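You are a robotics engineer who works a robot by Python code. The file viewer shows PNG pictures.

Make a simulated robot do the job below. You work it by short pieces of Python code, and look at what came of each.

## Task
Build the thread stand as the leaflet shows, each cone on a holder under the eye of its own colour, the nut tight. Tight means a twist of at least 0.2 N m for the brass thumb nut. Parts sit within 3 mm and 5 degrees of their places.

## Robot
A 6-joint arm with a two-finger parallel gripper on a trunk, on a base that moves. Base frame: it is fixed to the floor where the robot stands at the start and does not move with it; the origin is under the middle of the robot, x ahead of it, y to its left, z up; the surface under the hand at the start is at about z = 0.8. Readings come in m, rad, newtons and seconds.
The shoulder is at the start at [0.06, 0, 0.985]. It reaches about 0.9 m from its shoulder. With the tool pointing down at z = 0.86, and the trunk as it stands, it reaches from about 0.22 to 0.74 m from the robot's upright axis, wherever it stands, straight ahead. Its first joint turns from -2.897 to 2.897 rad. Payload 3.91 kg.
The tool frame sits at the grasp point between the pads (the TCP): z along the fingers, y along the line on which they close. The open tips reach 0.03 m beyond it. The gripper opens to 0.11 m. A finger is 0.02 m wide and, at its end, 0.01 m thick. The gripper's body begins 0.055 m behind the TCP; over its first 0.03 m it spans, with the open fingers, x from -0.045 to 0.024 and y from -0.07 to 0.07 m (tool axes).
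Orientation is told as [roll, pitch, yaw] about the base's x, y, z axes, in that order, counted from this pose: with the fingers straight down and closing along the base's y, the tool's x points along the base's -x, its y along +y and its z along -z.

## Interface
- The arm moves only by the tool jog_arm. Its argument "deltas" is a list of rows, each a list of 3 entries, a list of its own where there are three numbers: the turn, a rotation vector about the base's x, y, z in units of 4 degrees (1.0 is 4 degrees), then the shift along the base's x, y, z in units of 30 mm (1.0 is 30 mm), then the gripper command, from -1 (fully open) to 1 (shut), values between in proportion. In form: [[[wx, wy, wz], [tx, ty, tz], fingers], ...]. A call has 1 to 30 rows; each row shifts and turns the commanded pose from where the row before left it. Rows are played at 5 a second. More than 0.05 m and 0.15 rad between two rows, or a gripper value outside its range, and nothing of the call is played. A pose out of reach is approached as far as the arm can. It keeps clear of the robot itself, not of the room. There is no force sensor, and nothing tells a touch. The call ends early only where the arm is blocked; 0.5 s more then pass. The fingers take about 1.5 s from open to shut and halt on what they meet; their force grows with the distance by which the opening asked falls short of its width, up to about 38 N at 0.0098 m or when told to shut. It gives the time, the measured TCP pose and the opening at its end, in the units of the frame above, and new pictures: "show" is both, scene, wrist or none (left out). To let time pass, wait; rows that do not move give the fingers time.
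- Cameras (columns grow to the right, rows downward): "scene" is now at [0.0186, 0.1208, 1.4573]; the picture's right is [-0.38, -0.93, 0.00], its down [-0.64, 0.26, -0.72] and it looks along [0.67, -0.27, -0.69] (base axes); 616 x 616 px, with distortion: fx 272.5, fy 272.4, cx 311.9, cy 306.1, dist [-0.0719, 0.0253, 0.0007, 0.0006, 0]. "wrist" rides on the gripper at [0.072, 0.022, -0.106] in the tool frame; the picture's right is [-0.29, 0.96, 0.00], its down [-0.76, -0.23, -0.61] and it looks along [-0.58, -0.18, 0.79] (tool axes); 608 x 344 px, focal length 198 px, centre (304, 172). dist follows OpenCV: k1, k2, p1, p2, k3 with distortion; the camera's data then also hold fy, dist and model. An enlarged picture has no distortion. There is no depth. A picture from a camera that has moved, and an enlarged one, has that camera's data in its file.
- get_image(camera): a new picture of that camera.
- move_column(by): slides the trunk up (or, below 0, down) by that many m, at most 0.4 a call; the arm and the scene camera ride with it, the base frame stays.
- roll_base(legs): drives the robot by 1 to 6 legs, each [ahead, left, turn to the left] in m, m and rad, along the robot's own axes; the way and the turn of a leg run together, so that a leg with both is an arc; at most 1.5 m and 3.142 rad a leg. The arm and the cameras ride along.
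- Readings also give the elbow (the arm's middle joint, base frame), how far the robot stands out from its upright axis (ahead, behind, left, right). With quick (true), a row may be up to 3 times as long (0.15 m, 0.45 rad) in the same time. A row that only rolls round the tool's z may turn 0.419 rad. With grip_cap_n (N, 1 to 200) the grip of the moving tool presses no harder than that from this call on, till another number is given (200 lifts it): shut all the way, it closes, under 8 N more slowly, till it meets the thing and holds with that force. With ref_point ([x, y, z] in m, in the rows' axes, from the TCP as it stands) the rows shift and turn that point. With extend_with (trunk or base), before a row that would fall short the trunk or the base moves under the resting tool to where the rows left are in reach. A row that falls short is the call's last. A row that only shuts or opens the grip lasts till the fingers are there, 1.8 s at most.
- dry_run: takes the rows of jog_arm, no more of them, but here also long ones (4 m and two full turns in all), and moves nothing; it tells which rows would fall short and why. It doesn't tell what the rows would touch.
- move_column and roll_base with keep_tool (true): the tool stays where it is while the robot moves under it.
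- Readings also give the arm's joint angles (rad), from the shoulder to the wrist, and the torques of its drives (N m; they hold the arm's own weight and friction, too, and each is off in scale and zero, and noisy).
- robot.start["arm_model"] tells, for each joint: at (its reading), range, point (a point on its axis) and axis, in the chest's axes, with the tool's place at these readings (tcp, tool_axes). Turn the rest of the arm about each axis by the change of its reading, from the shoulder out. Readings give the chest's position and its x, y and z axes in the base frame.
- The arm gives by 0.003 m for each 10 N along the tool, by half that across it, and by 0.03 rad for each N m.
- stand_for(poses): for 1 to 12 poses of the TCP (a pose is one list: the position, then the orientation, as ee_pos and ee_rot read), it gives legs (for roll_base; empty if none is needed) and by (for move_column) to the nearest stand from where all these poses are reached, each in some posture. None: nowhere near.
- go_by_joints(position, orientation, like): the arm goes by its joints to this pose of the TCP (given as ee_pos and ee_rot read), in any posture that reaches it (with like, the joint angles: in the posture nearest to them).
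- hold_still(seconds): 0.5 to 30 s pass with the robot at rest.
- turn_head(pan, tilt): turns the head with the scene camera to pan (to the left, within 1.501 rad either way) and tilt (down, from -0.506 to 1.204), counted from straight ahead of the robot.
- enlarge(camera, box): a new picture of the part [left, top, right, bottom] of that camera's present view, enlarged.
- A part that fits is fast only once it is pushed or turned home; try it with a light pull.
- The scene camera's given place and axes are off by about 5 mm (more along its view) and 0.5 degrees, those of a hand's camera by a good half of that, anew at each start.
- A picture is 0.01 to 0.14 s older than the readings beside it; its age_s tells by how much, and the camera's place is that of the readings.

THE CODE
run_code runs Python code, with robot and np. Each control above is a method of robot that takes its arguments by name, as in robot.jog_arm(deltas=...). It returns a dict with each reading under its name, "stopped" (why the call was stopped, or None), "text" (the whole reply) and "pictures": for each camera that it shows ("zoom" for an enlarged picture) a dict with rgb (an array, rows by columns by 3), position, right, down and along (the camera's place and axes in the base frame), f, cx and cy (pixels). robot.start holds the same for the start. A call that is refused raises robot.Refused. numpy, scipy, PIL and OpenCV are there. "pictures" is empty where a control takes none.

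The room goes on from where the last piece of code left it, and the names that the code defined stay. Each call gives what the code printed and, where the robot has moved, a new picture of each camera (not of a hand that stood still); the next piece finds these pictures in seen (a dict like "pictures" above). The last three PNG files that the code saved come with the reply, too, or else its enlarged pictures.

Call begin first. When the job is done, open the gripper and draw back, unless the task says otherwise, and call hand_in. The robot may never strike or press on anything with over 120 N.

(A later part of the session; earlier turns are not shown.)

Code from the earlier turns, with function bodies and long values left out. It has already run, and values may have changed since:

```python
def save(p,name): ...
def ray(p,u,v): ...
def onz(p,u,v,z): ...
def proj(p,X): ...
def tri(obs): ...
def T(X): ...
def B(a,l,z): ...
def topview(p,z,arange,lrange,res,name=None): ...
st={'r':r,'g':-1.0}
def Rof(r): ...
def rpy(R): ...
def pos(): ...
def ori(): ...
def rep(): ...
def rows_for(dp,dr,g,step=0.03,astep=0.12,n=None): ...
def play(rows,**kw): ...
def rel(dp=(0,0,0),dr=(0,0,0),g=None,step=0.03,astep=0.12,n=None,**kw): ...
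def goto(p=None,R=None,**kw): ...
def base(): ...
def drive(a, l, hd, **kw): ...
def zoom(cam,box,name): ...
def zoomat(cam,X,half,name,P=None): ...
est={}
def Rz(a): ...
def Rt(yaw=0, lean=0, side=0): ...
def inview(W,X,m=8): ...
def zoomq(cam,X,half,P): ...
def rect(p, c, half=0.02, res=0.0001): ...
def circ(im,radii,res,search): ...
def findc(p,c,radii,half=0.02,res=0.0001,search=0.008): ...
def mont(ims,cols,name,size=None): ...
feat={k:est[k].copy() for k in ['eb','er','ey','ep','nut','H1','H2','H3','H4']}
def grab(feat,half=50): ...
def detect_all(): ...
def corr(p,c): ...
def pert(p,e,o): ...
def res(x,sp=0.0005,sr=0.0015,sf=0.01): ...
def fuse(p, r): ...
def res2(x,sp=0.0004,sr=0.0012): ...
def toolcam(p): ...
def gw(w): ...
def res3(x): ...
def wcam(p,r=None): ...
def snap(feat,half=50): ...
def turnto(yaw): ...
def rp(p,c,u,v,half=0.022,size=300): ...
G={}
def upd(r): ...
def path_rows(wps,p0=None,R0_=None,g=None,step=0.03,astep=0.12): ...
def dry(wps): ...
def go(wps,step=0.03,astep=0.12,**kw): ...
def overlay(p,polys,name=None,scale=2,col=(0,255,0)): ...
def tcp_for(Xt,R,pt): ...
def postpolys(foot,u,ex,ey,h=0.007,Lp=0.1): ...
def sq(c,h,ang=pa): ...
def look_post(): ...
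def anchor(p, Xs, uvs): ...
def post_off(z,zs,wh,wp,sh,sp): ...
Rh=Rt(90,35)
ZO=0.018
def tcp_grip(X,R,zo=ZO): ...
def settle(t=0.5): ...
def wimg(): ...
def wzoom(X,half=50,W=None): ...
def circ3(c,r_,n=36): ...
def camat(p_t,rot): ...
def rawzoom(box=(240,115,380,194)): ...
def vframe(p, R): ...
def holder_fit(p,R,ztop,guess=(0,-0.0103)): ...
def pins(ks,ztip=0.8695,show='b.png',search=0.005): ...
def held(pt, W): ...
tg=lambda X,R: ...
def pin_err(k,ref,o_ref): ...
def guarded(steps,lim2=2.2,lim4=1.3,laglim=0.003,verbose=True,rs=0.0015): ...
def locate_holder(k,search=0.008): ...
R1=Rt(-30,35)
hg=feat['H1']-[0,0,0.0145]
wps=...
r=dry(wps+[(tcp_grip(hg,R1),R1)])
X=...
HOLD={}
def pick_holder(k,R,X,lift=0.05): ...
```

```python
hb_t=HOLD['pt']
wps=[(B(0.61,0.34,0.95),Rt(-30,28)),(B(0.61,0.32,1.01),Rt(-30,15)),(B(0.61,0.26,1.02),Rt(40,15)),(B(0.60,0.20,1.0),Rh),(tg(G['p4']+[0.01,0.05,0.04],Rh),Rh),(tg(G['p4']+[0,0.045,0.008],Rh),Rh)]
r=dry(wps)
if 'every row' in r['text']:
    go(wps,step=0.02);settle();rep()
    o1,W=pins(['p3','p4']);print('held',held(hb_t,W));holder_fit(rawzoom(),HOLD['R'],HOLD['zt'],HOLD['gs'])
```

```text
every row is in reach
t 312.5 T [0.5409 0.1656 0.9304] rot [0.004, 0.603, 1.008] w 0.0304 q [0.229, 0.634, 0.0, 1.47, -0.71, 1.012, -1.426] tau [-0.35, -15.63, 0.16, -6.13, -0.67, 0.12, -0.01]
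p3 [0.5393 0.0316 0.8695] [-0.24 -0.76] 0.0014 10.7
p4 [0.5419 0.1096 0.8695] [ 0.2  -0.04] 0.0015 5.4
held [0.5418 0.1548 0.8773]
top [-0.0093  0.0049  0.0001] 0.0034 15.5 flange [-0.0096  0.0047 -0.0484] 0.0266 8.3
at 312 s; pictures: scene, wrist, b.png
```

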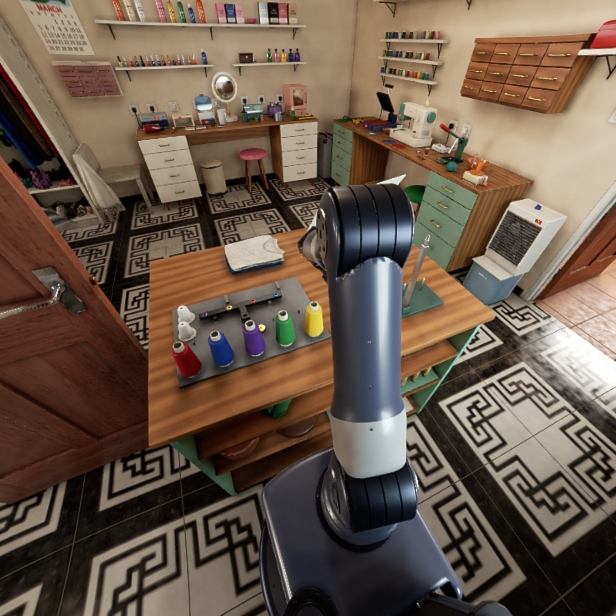

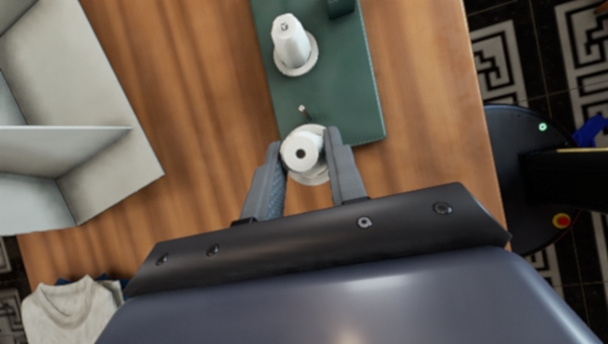

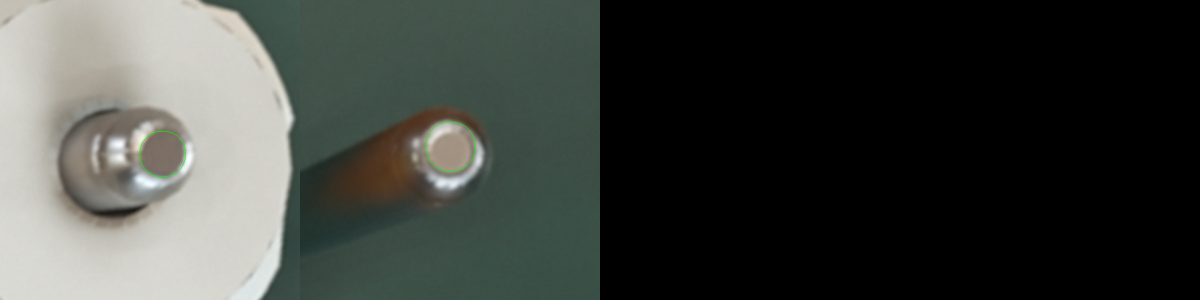

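```python
def place_holder(k,ref,o1,W):
    d=o1[k]-held(hb_t,W);d[2]=d[2]+0.005
    rel(B(*d),step=0.01);settle()
    e=pin_err(k,ref,o1)
    for i in range(5):
        if np.hypot(*e[:2])<0.0006: break
        if np.hypot(*e[:2])>0.004: print('large error');return False
        rel(B(-0.6*e[0],-0.6*e[1],0),n=1);settle();e=pin_err(k,ref,o1)
    ok,c=guarded([0.004,0.003,0.003,0.003,0.003])
    Xt,Xf,_=holder_fit(rawzoom(),HOLD['R'],HOLD['zt'],HOLD['gs']);e=pin_err(k,ref,o1)
    if not ok or np.linalg.norm(HOLD['R'].T@B(Xf[0],Xf[1],T(HOLD['R']@hb_t)[2])-hb_t)>0.0015: print('resistance at entry');return False
    left=held(hb_t,wimg())[2]-0.8115;n=int((left-0.004)/0.008)
    ok,c=guarded([(left-0.004)/(n+1)]*(n+1),lim2=3,lim4=1.8)
    if not ok: print('resistance on the way');return False
    ok,c=guarded([0.002]*7,lim2=4,lim4=2.2,laglim=0.004)
    z=rawzoom();save(z,'a.png');print('bottom z',held(hb_t,wimg()));return not ok
ok=place_holder('p4','p3',o1,W);print(ok)
```

```text
p3 [0.5398 0.0317 0.8695] [ 0.32 -0.64] 0.0014 8.2
err mm [-1.768   1.1781  4.1547]
p3 [0.5403 0.0327 0.8695] [0.8  0.36] 0.0014 9.8
err mm [-0.4195  0.0643  4.792 ]
cum 0.0040 [0.5419 0.1217 0.9224] lag -0.0017 dtau [-0.18  0.21  0.12 -0.23 -0.02 -0.04  0.03]
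cum 0.0070 [0.5411 0.1213 0.9205] lag -0.0006 dtau [ 0.09  0.16  0.03 -0.02  0.02  0.05  0.01]
cum 0.0100 [0.5409 0.1211 0.9175] lag -0.0006 dtau [-0.01  0.34  0.09 -0.12  0.07  0.03 -0.01]
cum 0.0130 [0.5414 0.1208 0.9162] lag 0.0011 dtau [-0.09 -0.18  0.34  0.13  0.01  0.11  0.01]
cum 0.0160 [0.5432 0.1191 0.9118] lag -0.0003 dtau [ 0.33 -0.36  0.29  0.09 -0.02  0.1  -0.03]
top [-0.0093  0.0049  0.0001] 0.0034 16.3 flange [-0.0096  0.0046 -0.0484] 0.0266 9.0
p3 [0.5406 0.0319 0.8695] [ 1.12 -0.48] 0.0014 8.7
err mm [ -0.076   -0.5767 -10.6866]
cum 0.0072 [0.542  0.1207 0.9048] lag 0.0002 dtau [-0.5   0.35 -0.27  0.58  0.17 -0.03  0.01]
cum 0.0144 [0.5417 0.1206 0.8989] lag 0.0015 dtau [-0.24  0.26 -0.13  0.58  0.24  0.11  0.  ]
cum 0.0217 [0.5414 0.1204 0.8886] lag -0.0015 dtau [-0.6   0.01 -0.25  0.    0.11 -0.03  0.02]
cum 0.0289 [0.5422 0.1215 0.884 ] lag 0.0011 dtau [-1.86  0.73 -0.1   1.18  0.67 -0.17  0.04]
cum 0.0361 [0.5416 0.1217 0.8768] lag 0.0011 dtau [-0.4   0.26 -0.37  1.14  0.24  0.17  0.03]
cum 0.0433 [0.5413 0.1193 0.8706] lag 0.0021 dtau [-0.69 -0.58 -0.06  0.58  0.06 -0.1   0.05]
cum 0.0020 [0.542  0.1213 0.8679] lag -0.0007 dtau [-0.23  0.45 -0.06  0.12  0.23  0.05 -0.02]
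cum 0.0040 [0.5417 0.1217 0.8636] lag -0.0030 dtau [ 0.16 -0.28 -0.2  -0.65 -0.03 -0.16 -0.01]
cum 0.0060 [0.5417 0.1204 0.8629] lag -0.0017 dtau [ 0.47  0.02  0.03 -0.03 -0.04  0.08 -0.07]
cum 0.0080 [0.5408 0.1217 0.8647] lag 0.0021 dtau [ 0.27  1.7  -0.06  0.96  0.5   0.04 -0.03]
cum 0.0100 [0.5408 0.1218 0.8646] lag 0.0040 dtau [-0.55  4.24 -0.05  2.48  1.01 -0.28 -0.01]
bottom z [0.5426 0.111  0.8105]
True
at 338 s; pictures: scene, wrist, b.png, a.png
```

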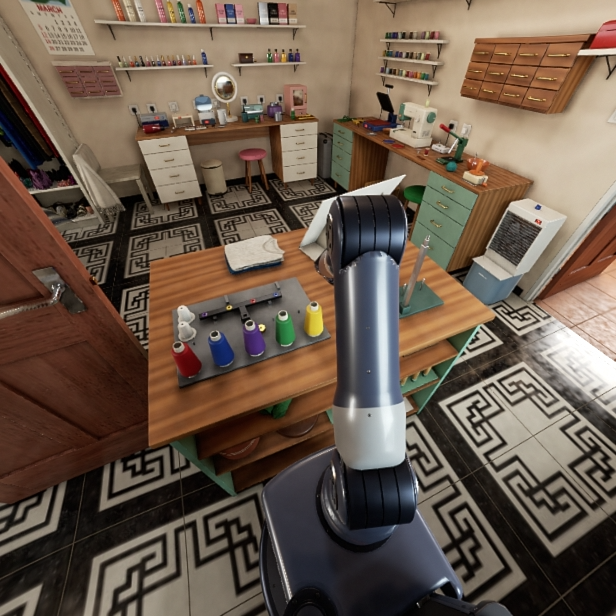

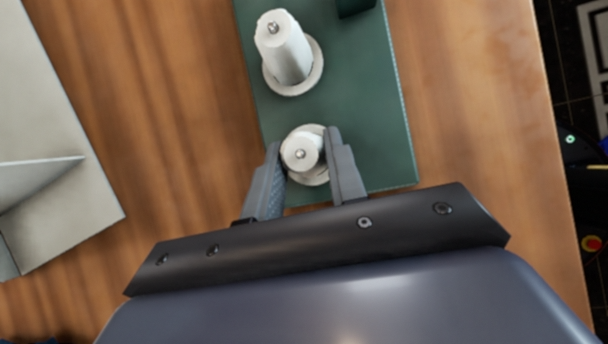

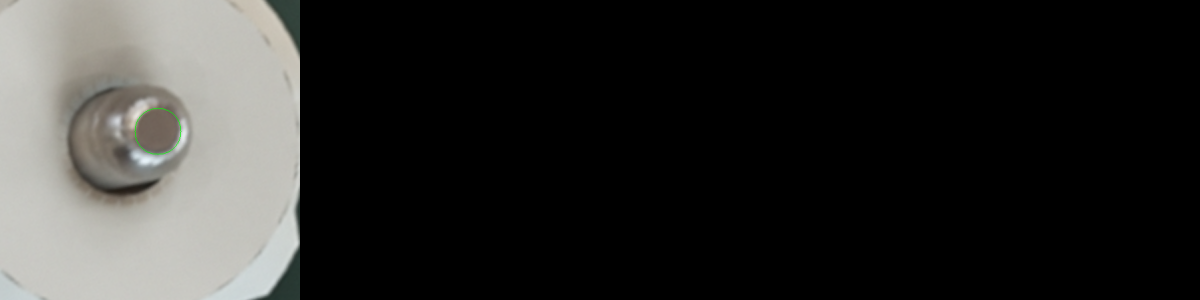

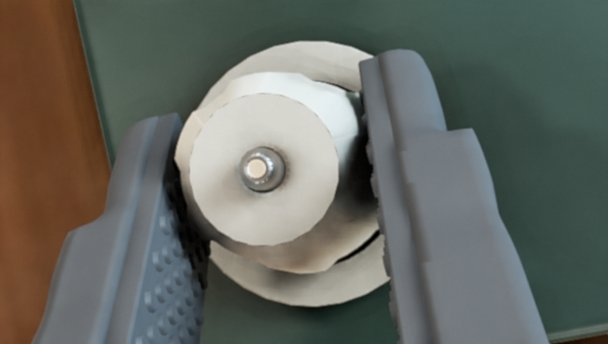

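```python
rel(B(0,0,0.003),n=2);rel(g=gw(0.046));settle(0.6)
rel(B(0,0.008,0.05),step=0.01);rel(B(0.02,0.04,0.09));
R2=Rt(-90,35);hg=feat['H3']-[0,0,0.0145];st['g']=gw(0.052)
wps=[(B(0.58,0.30,1.04),Rt(60,10)),(B(0.60,0.45,1.04),Rt(-30,5)),(B(0.63,0.60,1.02),Rt(-90,25)),(tcp_grip(hg+[0,0,0.10],R2),R2),(tcp_grip(hg+[0,0,0.05],R2),R2)]
r=dry(wps+[(tcp_grip(hg,R2),R2)])
if 'every row' in r['text']:
    go(wps);settle();rep();X,s_,z=locate_holder('H3');save(z,'a.png')
```

```text
every row is in reach
t 351.1 T [0.6555 0.6424 0.9094] rot [-0.001, 0.607, -2.133] w 0.0524 q [-0.239, 0.942, 0.0, 0.984, 0.654, 1.148, 1.546] tau [-0.12, -20.51, 0.12, -6.72, 0.61, 0.03, -0.01]
H3 [0.655  0.6524 0.8594] [ 0.  -0.3  0. ] 0.0034 10.7
at 351 s; pictures: scene, wrist, a.png
```

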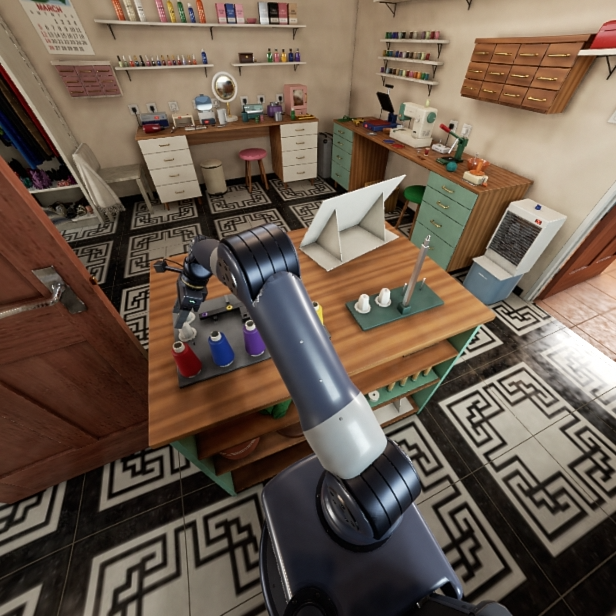

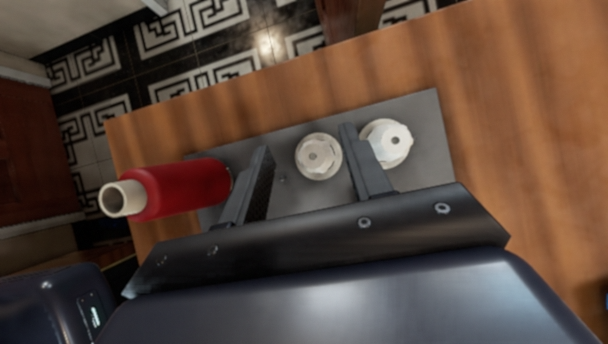

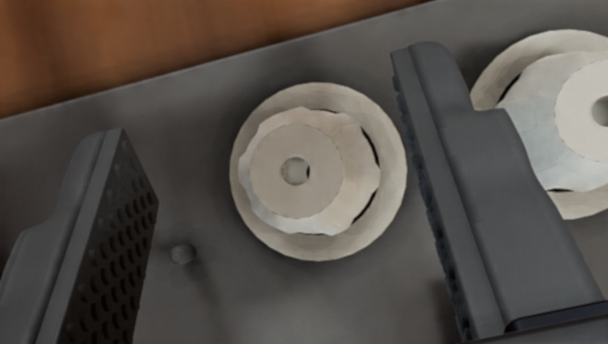

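```python
ok=pick_holder('H3',R2,X,lift=0.07);print(ok)
```

```text
H3 [0.6538 0.6522 0.8594] [-1.2 -0.2  0. ] 0.0034 7.8
holder not where expected
False
at 353 s; pictures: scene, wrist, a.png
```

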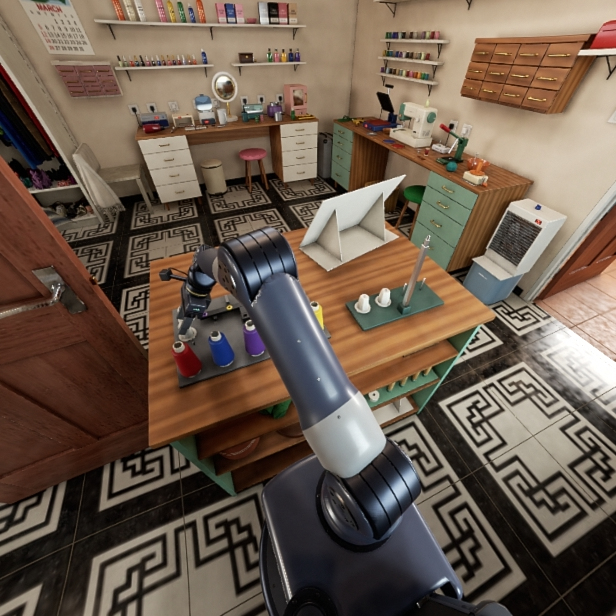

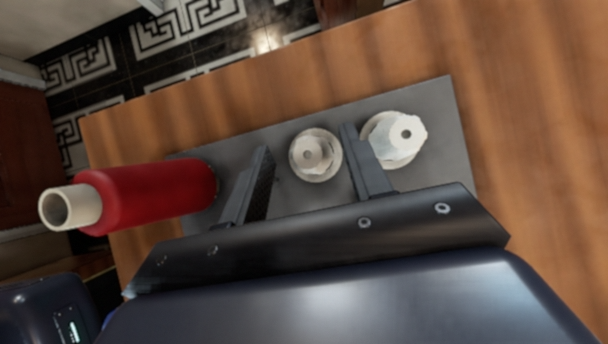

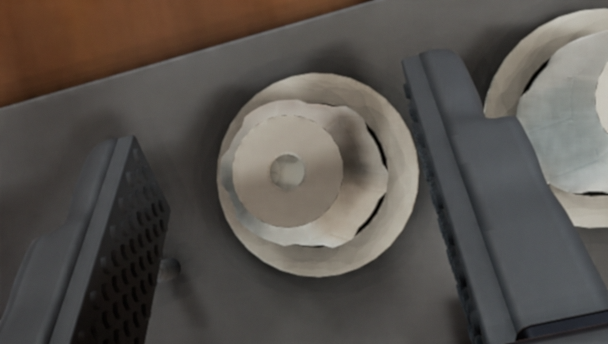

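```python
def locate_holder(k,search=0.008):
    z=wzoom(feat[k]-[0,0,0.02],80)
    X,r_,s_,vis=findc(z,feat[k],np.arange(0.003,0.0037,0.0001),half=0.025,search=search)
    Xf,r2,s2,v2=findc(z,feat[k]-[0,0,0.0485],np.arange(0.026,0.0272,0.0002),half=0.038,search=search);Xf[2]=X[2]
    print(k,X,(X-feat[k])*1000,round(r_,4),round(float(s_),1),'flange',(Xf-feat[k])*1000,round(float(s2),1))
    if np.linalg.norm(X-Xf)<0.0015: return (X+Xf)/2,max(s_+s2,8),z
    return (X,s_,z) if s_>s2 else (Xf,s2,z)
ok=pick_holder('H3',R2,X,lift=0.07);print(ok)
```

```text
H3 [0.6547 0.6532 0.8594] [-0.3  0.8  0. ] 0.0034 7.9 flange [-0.5  1.   0. ] 13.3
H3 [0.6543 0.6527 0.8594] [-0.7  0.3  0. ] 0.0034 14.2 flange [-1.   0.6  0. ] 11.8
grip offset [ 0.0485  1.2313 -1.1226]
t 355.0 T [0.6543 0.6414 0.8608] rot [-0.007, 0.605, -2.136] w 0.0524 q [-0.236, 1.012, 0.0, 1.011, 0.682, 1.079, 1.48] tau [-0.27, -21.0, 0.08, -5.96, 0.61, 0.08, 0.05]
t 358.1 T [0.6554 0.642  0.8593] rot [-0.004, 0.607, -2.134] w 0.0319 q [-0.236, 1.014, 0.0, 1.009, 0.682, 1.079, 1.478] tau [-0.15, -20.39, 0.12, -5.97, 0.53, 0.01, 0.0]
t 360.7 T [0.6549 0.6418 0.9298] rot [-0.004, 0.607, -2.134] w 0.0319 q [-0.239, 0.916, 0.0, 0.96, 0.641, 1.192, 1.58] tau [-0.03, -20.07, 0.17, -6.68, 0.65, 0.0, 0.0]
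top [ 0.0001  0.0113 -0.0014] 0.0034 10.3 flange [-0.0002  0.0115 -0.0499] 0.0266 13.9
top [-0.0004  0.0112 -0.0014] 0.0034 12.6 flange [-0.0006  0.0113 -0.0499] 0.0266 6.7
tilt deg [ 0.2363 -0.1181] [-0.0216 -0.0003  0.0511]
True
at 361 s; pictures: scene, wrist, b.png
```

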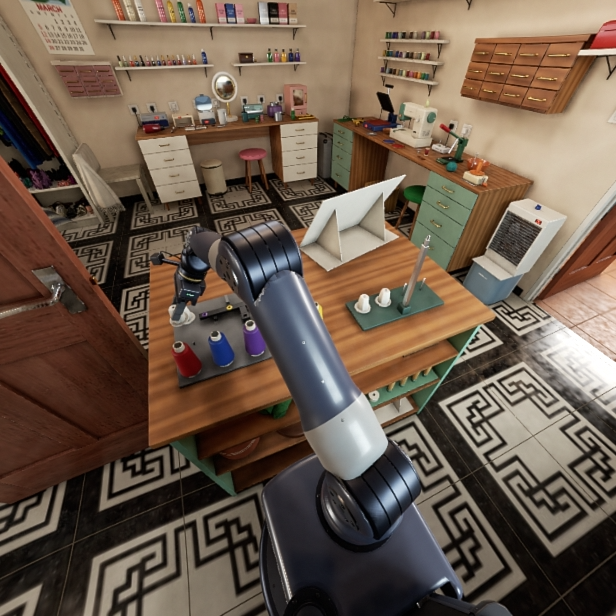

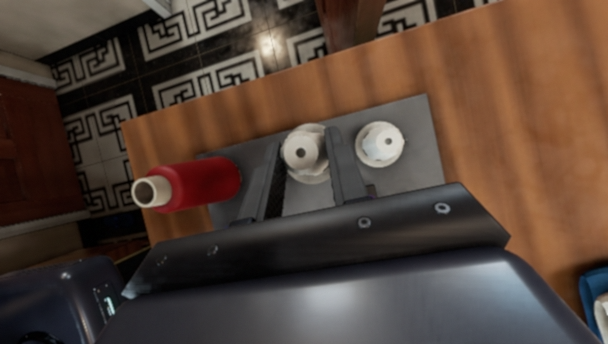

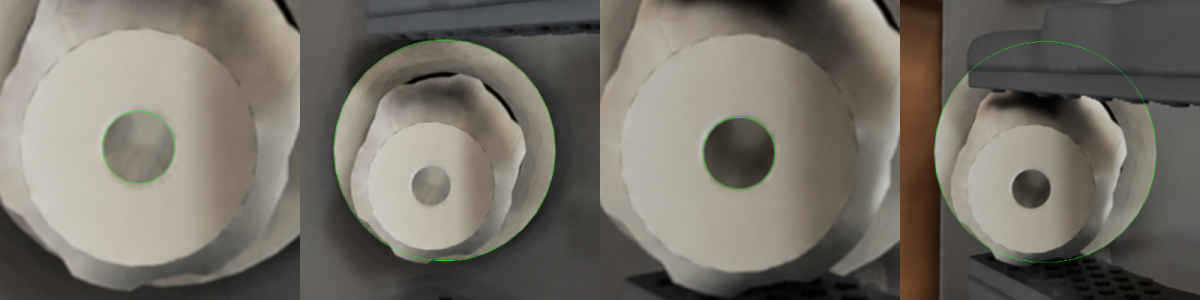

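```python
hb_t=HOLD['pt']
wps=[(B(0.64,0.62,1.02),R2),(B(0.45,0.45,1.12),R2),(B(0.42,0.42,1.20),R2)]
r=dry(wps)
if 'every row' in r['text']:
    go(wps);rep()
    drive(-0.01,0.39,0);drive(-0.01,-0.19,0);rep()
    upd(robot.turn_head(pan=0.05,tilt=0.85))
```

```text
every row is in reach
t 365.4 T [0.4189 0.4198 1.2029] rot [0.003, 0.614, -2.14] w 0.0319 q [0.258, 0.094, 0.0, 1.326, 0.616, 1.84, 1.447] tau [-0.45, -7.43, 0.38, -7.49, 0.72, 0.08, 0.02]
base T [-0.0047  0.3872  0.    ] hd 0.0004866776461628364 [0.2006, 0.3317, 0.9845]
base T [-0.0124 -0.1692  0.    ] hd 0.014486677646162738 [-0.099, -0.1374, 0.9858]
t 369.6 T [ 0.3783 -0.1314  1.2027] rot [0.003, 0.613, -2.121] w 0.0319 q [0.258, 0.093, 0.0, 1.328, 0.616, 1.838, 1.445] tau [-0.55, -7.69, 0.29, -7.15, 0.57, 0.03, 0.04]
at 371 s; pictures: scene, wrist
```

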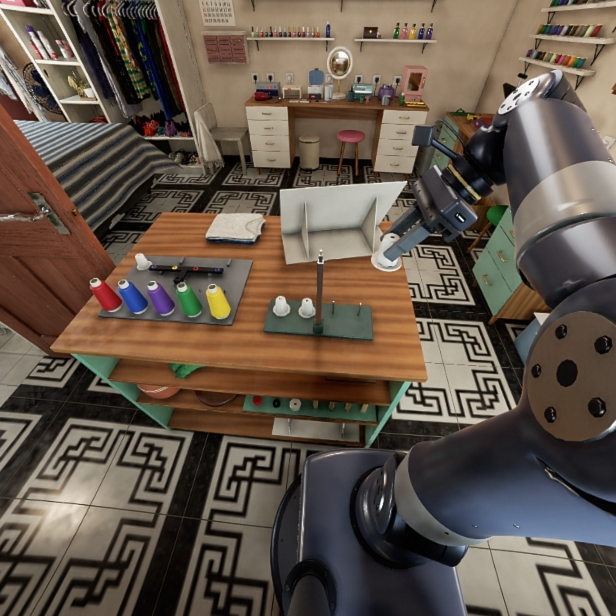

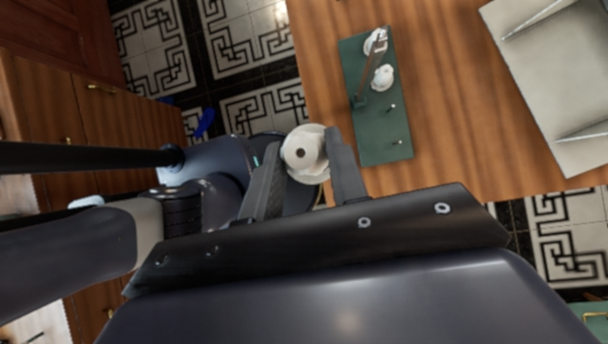

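```python
wps=[(B(0.53,-0.14,1.10),R2),(tg(G['p2']+[0,-0.045,0.03],R2),R2)]
r=dry(wps+[(tg(G['p2']+[0,0,-0.06],R2),R2)])
if 'every row' in r['text']:
    go(wps,step=0.02);settle();rep()
    o1,W=pins(['p1','p2','p3'],search=0.007);print('held',held(hb_t,W));holder_fit(rawzoom(),HOLD['R'],HOLD['zt'],HOLD['gs'])
```

```text
every row is in reach
t 376.2 T [ 0.5388 -0.0999  0.9542] rot [-0.003, 0.611, -2.138] w 0.0317 q [0.119, 0.661, 0.0, 1.344, 0.641, 1.278, 1.234] tau [-0.49, -16.24, 0.37, -6.01, 0.64, 0.23, -0.01]
p1 [ 0.5345 -0.1229  0.8695] [-0.48 -1.08] 0.0017 11.1
p2 [ 0.5362 -0.0448  0.8695] [-0.96  0.24] 0.0014 6.4
p3 [0.5385 0.0333 0.8695] [-1.04  0.96] 0.0014 10.6
held [ 0.5378 -0.088   0.8996]
top [-0.0005  0.0112 -0.0014] 0.0033 13.6 flange [-0.0007  0.0113 -0.0499] 0.0266 7.7
at 376 s; pictures: scene, wrist, b.png
```

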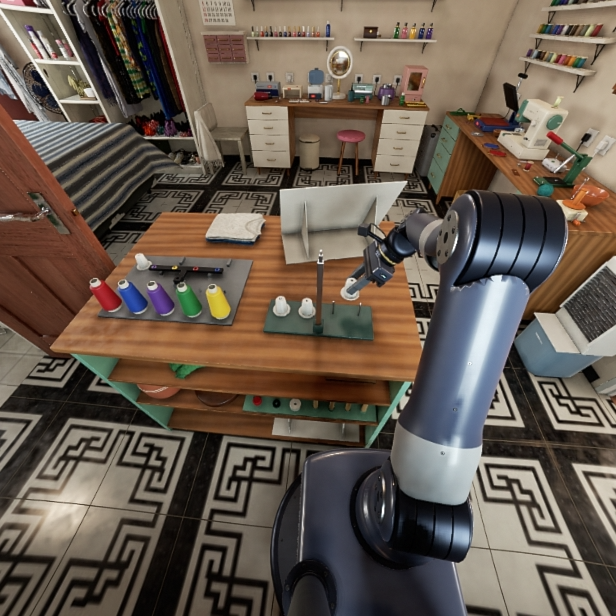

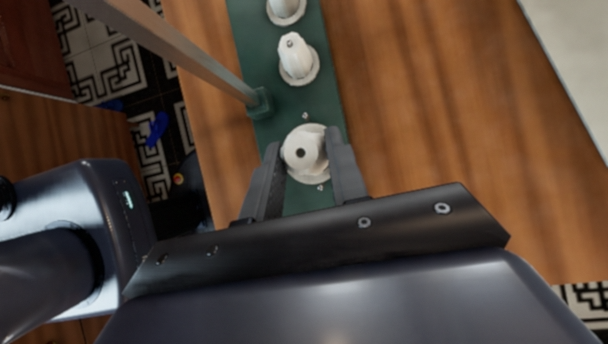

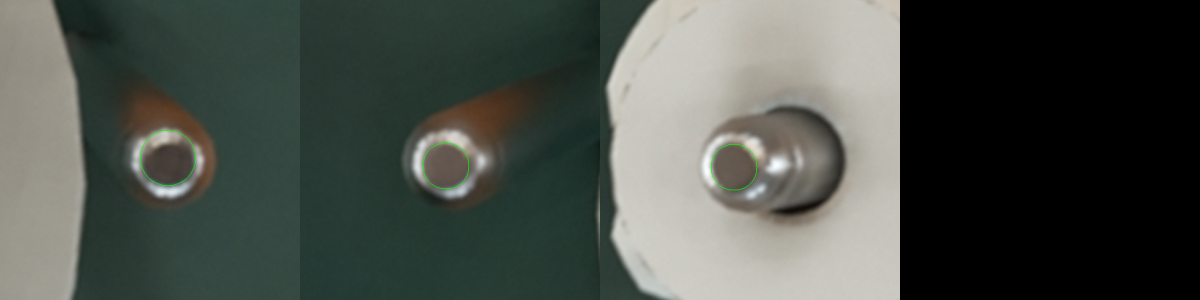

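```python
ok=place_holder('p2','p3',o1,W);print(ok)
```

```text
p3 [0.5386 0.0327 0.8695] [-0.96  0.36] 0.0014 10.8
err mm [-1.6532 -1.4016  5.8581]
p3 [0.5393 0.0326 0.8695] [-0.24  0.24] 0.0016 11.7
err mm [0.092  0.0479 4.7157]
cum 0.0040 [ 0.5383 -0.0576  0.9263] lag 0.0021 dtau [ 0.01  0.27 -0.01  0.2  -0.02  0.02 -0.01]
cum 0.0070 [ 0.5371 -0.0572  0.9223] lag 0.0011 dtau [-0.19  0.43 -0.25  0.22  0.01  0.06  0.02]
cum 0.0100 [ 0.5381 -0.0564  0.9188] lag 0.0006 dtau [-0.2   0.31 -0.22  0.22  0.01  0.03  0.02]
cum 0.0130 [ 0.5375 -0.0567  0.9164] lag 0.0012 dtau [ 0.29  0.61  0.07 -0.13 -0.01  0.03  0.  ]
cum 0.0160 [ 0.5372 -0.0571  0.9136] lag 0.0014 dtau [ 0.28 -0.07 -0.25  0.32 -0.03  0.01 -0.01]
top [-0.0004  0.0112 -0.0014] 0.0034 13.5 flange [-0.0007  0.0113 -0.0499] 0.0266 7.0
p3 [0.539  0.0323 0.8695] [-0.56 -0.04] 0.0014 10.9
err mm [  0.1578   0.0613 -10.5956]
cum 0.0072 [ 0.5378 -0.0575  0.9061] lag -0.0003 dtau [ 1.03  0.94 -0.16 -0.51 -0.3  -0.65 -0.01]
cum 0.0145 [ 0.537  -0.0564  0.899 ] lag -0.0001 dtau [-0.23  0.31  0.26  0.11  0.    0.05  0.03]
cum 0.0217 [ 0.5373 -0.0571  0.8918] lag -0.0001 dtau [ 1.13  0.65  0.03  0.28 -0.49 -0.13  0.01]
cum 0.0289 [ 0.5369 -0.0564  0.8837] lag -0.0010 dtau [ 0.56  0.41  0.33  0.66 -0.39  0.03  0.01]
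cum 0.0362 [ 0.5377 -0.0568  0.8771] lag -0.0003 dtau [ 0.73  0.02  0.16  0.55 -0.33  0.09 -0.04]
cum 0.0434 [ 0.5373 -0.0573  0.8708] lag 0.0006 dtau [ 0.04  0.29  0.28  0.99 -0.36  0.2   0.02]
cum 0.0020 [ 0.5369 -0.0559  0.8684] lag -0.0004 dtau [ 0.85  0.63  0.27  0.97 -0.47  0.12 -0.02]
cum 0.0040 [ 0.5362 -0.0557  0.8662] lag -0.0006 dtau [ 0.99  0.07  0.01  0.18 -0.2  -0.24 -0.02]
cum 0.0060 [ 0.5391 -0.0568  0.8649] lag 0.0001 dtau [ 1.03  0.14 -0.33 -0.56 -0.15 -0.67 -0.07]
cum 0.0080 [ 0.5391 -0.0568  0.8648] lag 0.0020 dtau [ 1.07  3.49 -0.26  1.64 -1.11 -0.9  -0.08]
cum 0.0100 [ 0.5391 -0.0568  0.8647] lag 0.0039 dtau [ 1.63  4.72 -0.19  2.17 -1.34 -1.09 -0.18]
bottom z [ 0.537  -0.0448  0.8098]
True
at 402 s; pictures: scene, wrist, b.png, a.png
```

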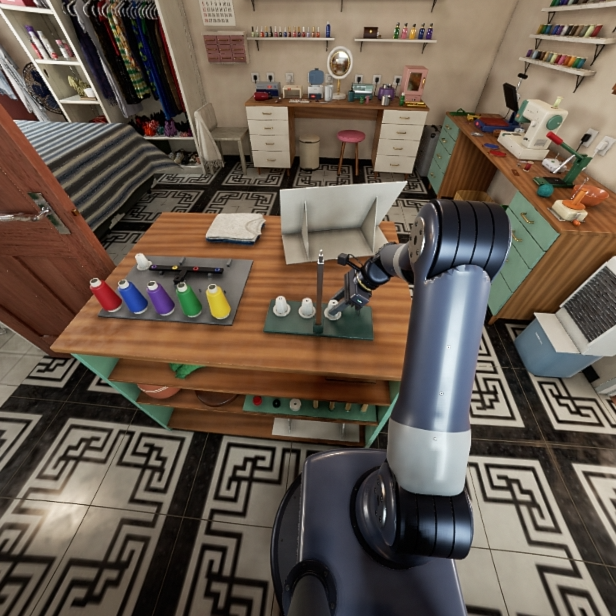

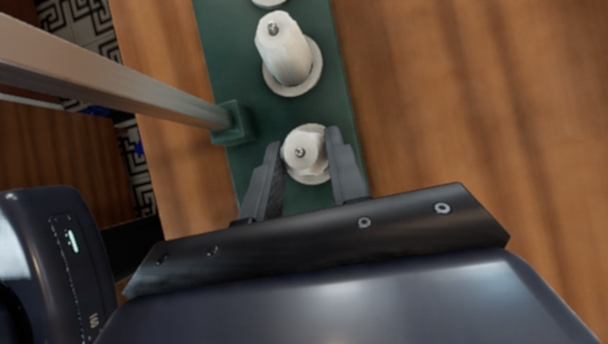

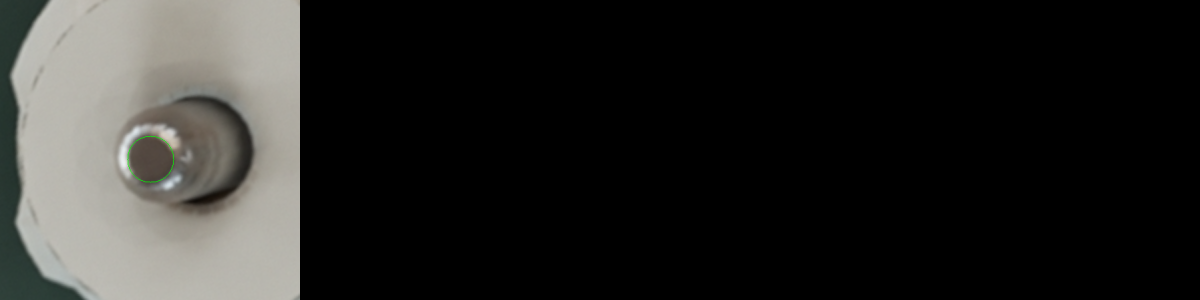

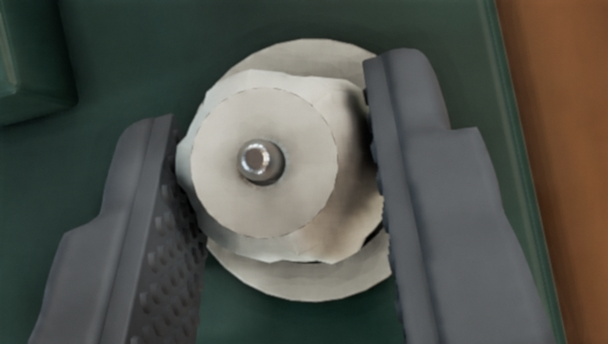

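```python
rel(B(0,0,0.003),n=2);rel(g=gw(0.046));settle(0.6)
rel(B(0,-0.008,0.05),step=0.01);rel(B(0.0,-0.06,0.09));
go([(B(0.50,-0.14,1.12),R2),(B(0.39,-0.14,1.20),R2)]);rep()
drive(-0.01,0.42,0);drive(0.022,0.44,0);rep()
upd(robot.turn_head(pan=-0.05,tilt=0.8))
hg=feat['H4']-[0,0,0.0145];st['g']=gw(0.054)
wps=[(B(0.60,0.60,1.08),R2),(tcp_grip(hg+[0,0,0.10],R2),R2),(tcp_grip(hg+[0,0,0.05],R2),R2)]
r=dry(wps+[(tcp_grip(hg,R2),R2)])
if 'every row' in r['text']:
    go(wps);settle();rep();X,s_,z=locate_holder('H4');save(z,'a.png')
```

```text
t 410.0 T [ 0.3898 -0.1407  1.1954] rot [0.004, 0.612, -2.131] w 0.0457 q [0.278, 0.124, 0.0, 1.318, 0.611, 1.824, 1.426] tau [-0.89, -7.53, 0.14, -6.52, 0.69, 0.05, 0.05]
base T [-0.0064  0.4056  0.    ] hd -0.01851332235383718 [0.2138, 0.3449, 0.9848]
base T [0.0224 0.4402 0.    ] hd -0.0005133223538371645 [0.2556, 0.3584, 0.9848]
t 414.6 T [0.4259 0.4608 1.1949] rot [0.007, 0.61, -2.147] w 0.0457 q [0.278, 0.124, 0.0, 1.318, 0.611, 1.824, 1.424] tau [-0.73, -8.06, 0.25, -6.88, 0.55, 0.02, 0.06]
every row is in reach
t 420.5 T [0.7229 0.6388 0.9092] rot [0.0, 0.607, -2.139] w 0.0536 q [-0.127, 1.131, 0.0, 0.616, 0.62, 1.353, 1.574] tau [-0.17, -22.5, 0.44, -7.13, 0.63, 0.04, -0.02]
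H4 [0.7234 0.6495 0.8593] [-0.4  0.3  0. ] 0.0034 9.4 flange [-0.6  0.5  0. ] 13.0
at 421 s; pictures: scene, wrist, a.png
```

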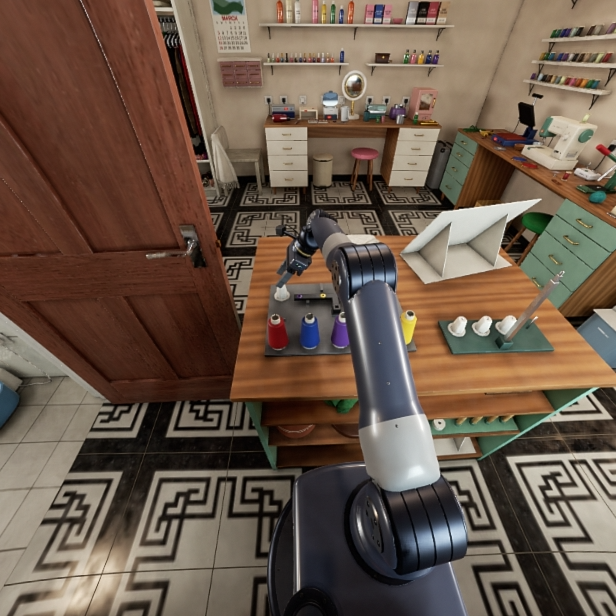

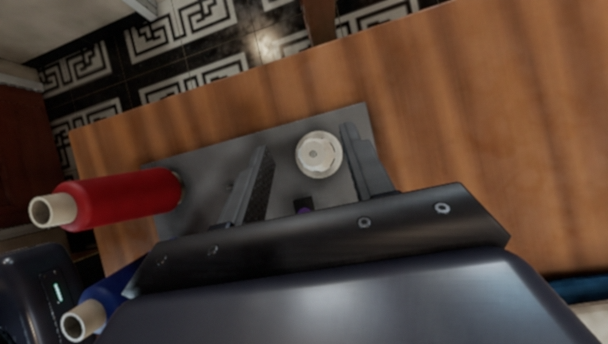

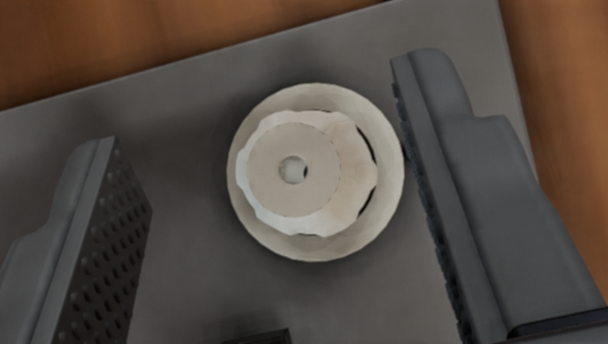

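```python
ok=pick_holder('H4',R2,X,lift=0.07);print(ok)
if ok:
    hb_t=HOLD['pt']
    go([(B(0.68,0.62,1.02),R2),(B(0.45,0.48,1.12),R2),(B(0.42,0.46,1.20),R2)])
    drive(-0.01,0.43,0);drive(-0.01,-0.21,0);rep()
    upd(robot.turn_head(pan=0.05,tilt=0.85))
    wps=[(B(0.53,-0.18,1.10),R2),(tg(G['p1']+[0,-0.045,0.015],R2),R2)]
    r=dry(wps+[(tg(G['p1']+[0,0,-0.06],R2),R2)])
    if 'every row' in r['text']:
        go(wps,step=0.02);settle();rep()
        o1,W=pins(['p1','p2'],search=0.007,show='c.png');print('held',held(hb_t,W));holder_fit(rawzoom(),HOLD['R'],HOLD['zt'],HOLD['gs'])
```

```text
H4 [0.7223 0.6487 0.8593] [-1.  -0.9  0. ] 0.0034 8.8 flange [-1.2 -0.6  0. ] 13.5
H4 [0.7223 0.6486 0.8593] [-1. -1.  0.] 0.0034 11.2 flange [-1.3 -0.7  0. ] 12.4
grip offset [ 0.7375 -0.3952 -0.4764]
t 423.5 T [0.7215 0.6387 0.86  ] rot [-0.002, 0.617, -2.13] w 0.0536 q [-0.126, 1.196, 0.0, 0.642, 0.642, 1.286, 1.508] tau [0.08, -23.22, -0.07, -6.86, 0.68, 0.08, 0.05]
t 426.5 T [0.7235 0.6386 0.8601] rot [-0.004, 0.613, -2.133] w 0.0305 q [-0.127, 1.197, 0.0, 0.639, 0.637, 1.288, 1.513] tau [-0.18, -22.85, 0.23, -6.81, 0.68, 0.09, 0.03]
t 429.4 T [0.7237 0.6369 0.9295] rot [-0.002, 0.614, -2.13] w 0.0305 q [-0.126, 1.121, 0.0, 0.578, 0.618, 1.401, 1.595] tau [-0.23, -22.49, 0.37, -7.16, 0.61, 0.03, 0.03]
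top [ 0.0006  0.0105 -0.0006] 0.0034 7.3 flange [ 0.0004  0.0107 -0.0491] 0.0264 13.2
top [-0.0004  0.0101 -0.0006] 0.0034 11.6 flange [-0.0004  0.0104 -0.0491] 0.0264 6.6
tilt deg [ 0.     -0.4135] [-0.0225 -0.0002  0.0497]
True
base T [-0.007   0.4317  0.    ] hd 0.002486677646162838 [0.2225, 0.3672, 0.9849]
base T [-0.0171 -0.2243  0.    ] hd -0.0025133223538371663 [-0.131, -0.1815, 0.9847]
t 438.8 T [ 0.3782 -0.2055  1.1991] rot [-0.003, 0.612, -2.146] w 0.0305 q [0.284, 0.108, 0.0, 1.323, 0.611, 1.847, 1.421] tau [-0.64, -7.76, 0.2, -7.29, 0.63, 0.1, 0.01]
every row is in reach
t 445.2 T [ 0.5381 -0.1777  0.9382] rot [-0.004, 0.613, -2.138] w 0.0305 q [0.136, 0.696, 0.0, 1.337, 0.637, 1.276, 1.185] tau [-0.19, -16.67, -0.1, -5.7, 0.58, 0.26, 0.0]
p1 [ 0.5342 -0.1233  0.8695] [-0.8  -1.44] 0.0014 5.8
p2 [ 0.5364 -0.0448  0.8695] [-0.8   0.24] 0.0014 10.7
held [ 0.5372 -0.1682  0.8844]
top [-0.0004  0.01   -0.0006] 0.0033 12.9 flange [-0.0004  0.0105 -0.0491] 0.0266 6.5
at 445 s; pictures: scene, wrist, b.png, c.png
```

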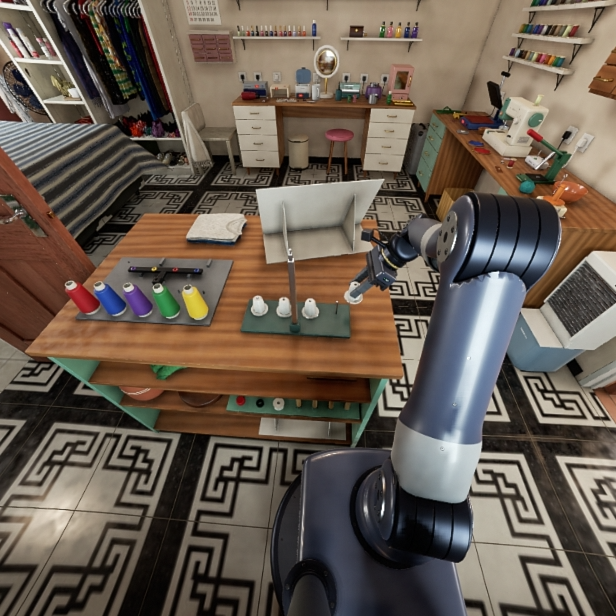

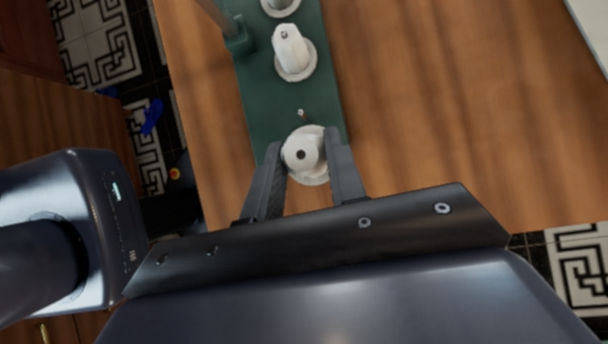

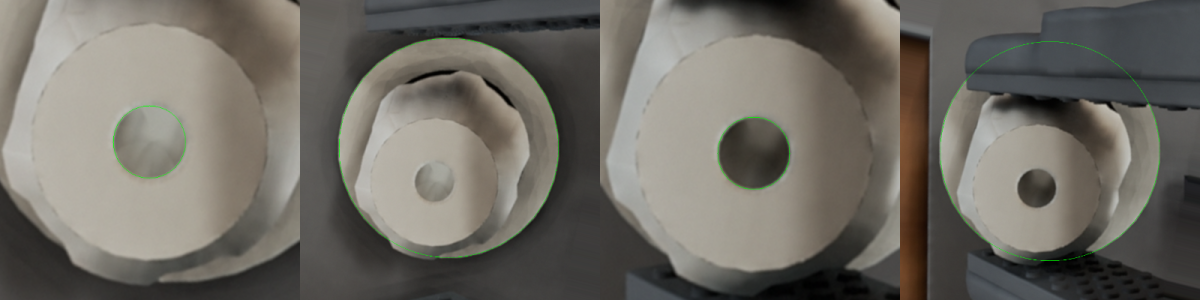

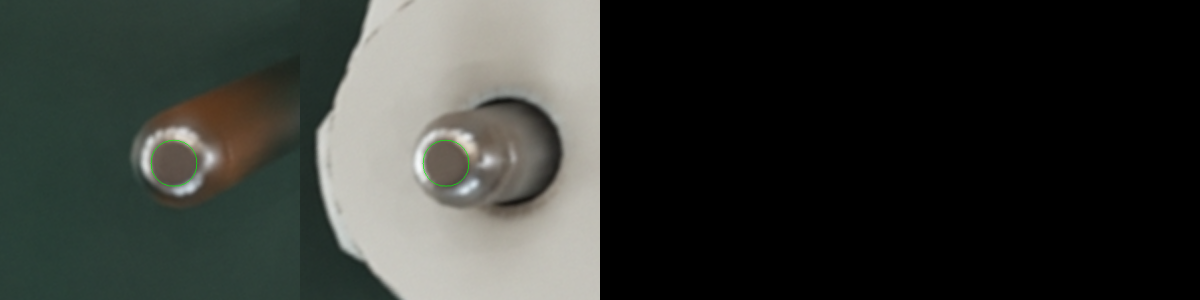

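```python
ok=place_holder('p1','p2',o1,W);print(ok)
if ok:
    rel(B(0,0,0.003),n=2);rel(g=gw(0.046));settle(0.6)
    rel(B(0,-0.008,0.05),step=0.01);rel(B(0.0,-0.05,0.09));
    go([(B(0.50,-0.19,1.12),R2),(B(0.39,-0.2,1.20),R2)]);rep()
    zoomat('scene',B(0.53,0,0.86),65,'c.png')
```

```text
p2 [ 0.5374 -0.0444  0.8695] [0.24 0.68] 0.0014 12.0
err mm [-0.7579  1.2846  4.5739]
p2 [ 0.5375 -0.0443  0.8695] [0.28 0.76] 0.0014 10.3
err mm [-0.9333  0.5834  4.8735]
p2 [ 0.5367 -0.0441  0.8695] [-0.48  0.96] 0.0014 11.0
err mm [-0.2859 -0.9683  6.091 ]
p2 [ 0.5369 -0.0452  0.8695] [-0.28 -0.12] 0.0014 11.3
err mm [-0.5816  0.1303  5.067 ]
cum 0.0040 [ 0.5346 -0.1331  0.9249] lag 0.0000 dtau [ 0.41  0.22  0.13  0.19 -0.02  0.02  0.01]
cum 0.0070 [ 0.5346 -0.1321  0.9204] lag -0.0015 dtau [-0.09  0.51 -0.23  0.04  0.01  0.03 -0.01]
cum 0.0100 [ 0.5348 -0.1328  0.9178] lag -0.0011 dtau [ 0.32 -0.07 -0.18 -0.13  0.    0.1  -0.03]
cum 0.0130 [ 0.5343 -0.1314  0.9152] lag -0.0007 dtau [-0.38  0.54 -0.06  0.62 -0.01  0.23 -0.01]
cum 0.0160 [ 0.5354 -0.1333  0.914 ] lag 0.0011 dtau [ 0.27 -0.11  0.07 -0.12  0.02 -0.01 -0.01]
top [-0.0004  0.0101 -0.0006] 0.0033 12.0 flange [-0.0005  0.0104 -0.0491] 0.0266 6.2
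p2 [ 0.5358 -0.0447  0.8695] [-1.44  0.36] 0.0014 11.0
err mm [  0.1775  -0.1959 -10.0552]
cum 0.0073 [ 0.5346 -0.1329  0.9047] lag -0.0020 dtau [-0.73  1.19 -0.1   1.82 -0.43  0.59  0.06]
cum 0.0146 [ 0.5343 -0.134   0.8981] lag -0.0013 dtau [-0.44  1.02 -0.08  2.12 -0.42  0.69  0.01]
cum 0.0220 [ 0.5347 -0.1343  0.889 ] lag -0.0030 dtau [ 0.5   0.3  -0.3   1.14 -0.39  0.27  0.  ]
cum 0.0293 [ 0.5352 -0.1336  0.8836] lag -0.0011 dtau [-0.55  0.59  0.05  1.83 -0.4   0.58  0.02]
cum 0.0366 [ 0.5347 -0.1326  0.8764] lag -0.0010 dtau [-0.45 -0.46  0.28  0.9   0.02  0.35  0.01]
cum 0.0439 [ 0.5338 -0.1318  0.8674] lag -0.0027 dtau [-0.56  0.64  0.21  2.13 -0.5   0.56 -0.02]
cum 0.0020 [ 0.5348 -0.1332  0.8663] lag 0.0009 dtau [-0.23 -0.56 -0.24 -0.88  0.39 -0.23  0.  ]
cum 0.0040 [ 0.5341 -0.1328  0.8651] lag 0.0017 dtau [-0.22 -0.2  -0.13  0.1   0.13  0.14  0.03]
cum 0.0060 [ 0.5341 -0.1329  0.8649] lag 0.0035 dtau [ 0.02  2.08 -0.27  0.26 -0.26 -0.7  -0.04]
cum 0.0080 [ 0.5341 -0.133   0.8649] lag 0.0055 dtau [ 1.52  4.1  -0.47  1.49 -1.1  -1.35 -0.03]
bottom z [ 0.5334 -0.1226  0.8112]
True
t 479.4 T [ 0.3894 -0.1986  1.2014] rot [0.004, 0.612, -2.134] w 0.0461 q [0.257, 0.133, 0.0, 1.292, 0.614, 1.836, 1.438] tau [-0.19, -7.79, 0.22, -7.13, 0.62, 0.11, 0.03]
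at 479 s; pictures: scene, wrist, b.png, a.png, c.png
```

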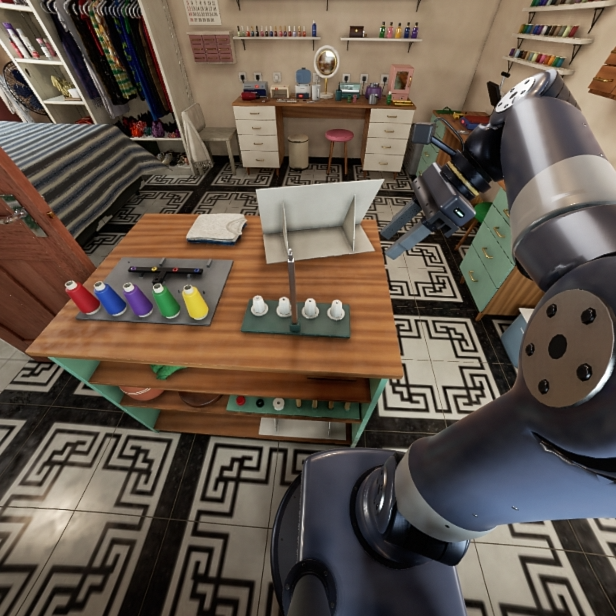

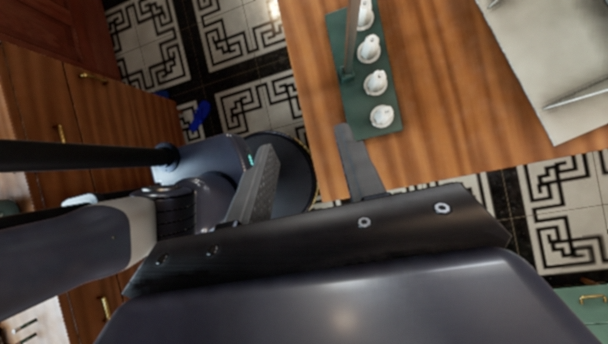

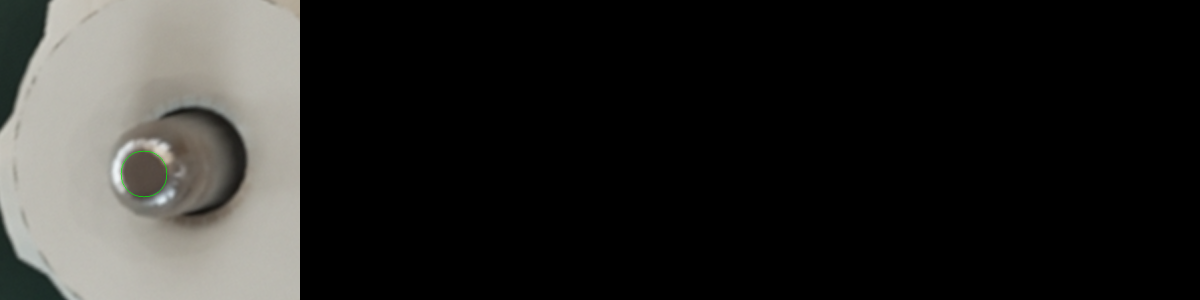

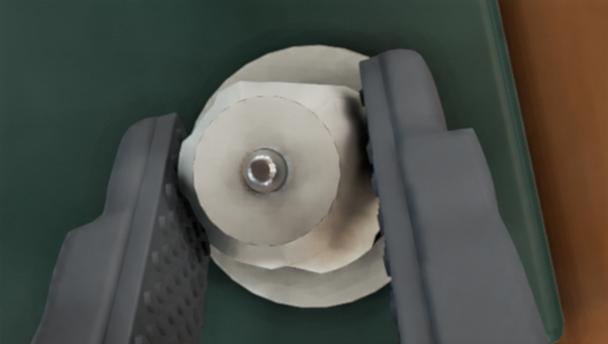

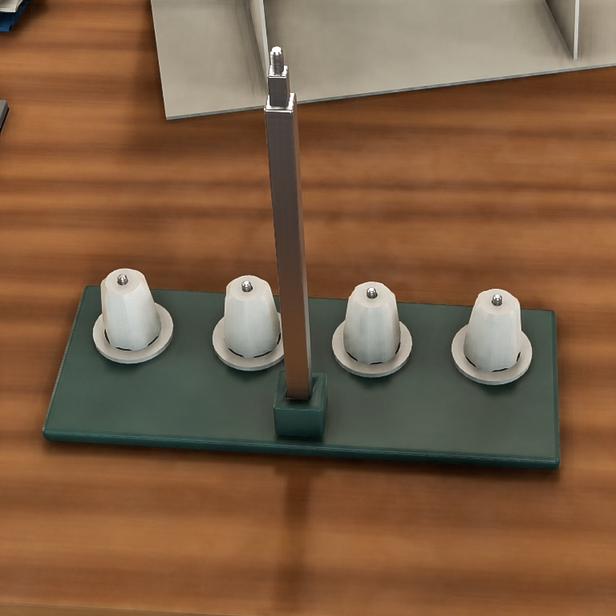

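```python
drive(-0.01,0.34,0);rep()
upd(robot.turn_head(pan=-0.2,tilt=0.8))
cone={k:np.array([est[k][0]+0.003,est[k][1],0.923]) for k in ['cy','cg','cp','cb','cr']}
st['g']=gw(0.06)
go([(B(0.42,0.33,1.15),Rt(-30,5)),(B(0.44,0.33,1.10),Rt(0,-25)),(B(0.49,0.33,1.0),Rt(0,-35))]);settle();rep()
za=wzoom(cone['cy']-[0,0,0.05],120);save(za,'a.png')
go([(B(0.48,0.32,1.06),Rt(40,0)),(tcp_grip(cone['cy']+[0,0,0.10],Rh),Rh),(tcp_grip(cone['cy']+[0,0,0.05],Rh),Rh)]);settle();rep()
zb=wzoom(cone['cy']-[0,0,0.03],80);save(zb,'b.png')
```

```text
base T [-0.006   0.3247  0.    ] hd 0.003486677646162728 [0.1718, 0.2816, 0.9845]
t 482.6 T [0.3973 0.3572 1.2017] rot [0.005, 0.611, -2.129] w 0.0461 q [0.255, 0.133, 0.0, 1.292, 0.614, 1.834, 1.438] tau [-0.38, -8.33, -0.1, -6.69, 0.68, 0.17, 0.01]
t 489.0 T [0.4896 0.3294 0.9976] rot [-0.004, -0.607, -0.563] w 0.0605 q [0.0, 0.178, 0.0, 1.873, -0.002, 0.483, -0.002] tau [-0.04, -8.53, 0.08, -6.83, 0.0, -0.53, -0.01]
t 494.3 T [0.5206 0.3053 0.9888] rot [0.003, 0.613, 1.006] w 0.0605 q [-0.197, 0.579, 0.0, 1.361, -0.611, 1.381, -1.201] tau [-0.48, -14.77, 0.4, -6.1, -0.61, 0.28, 0.04]
at 494 s; pictures: scene, wrist, a.png, b.png
```

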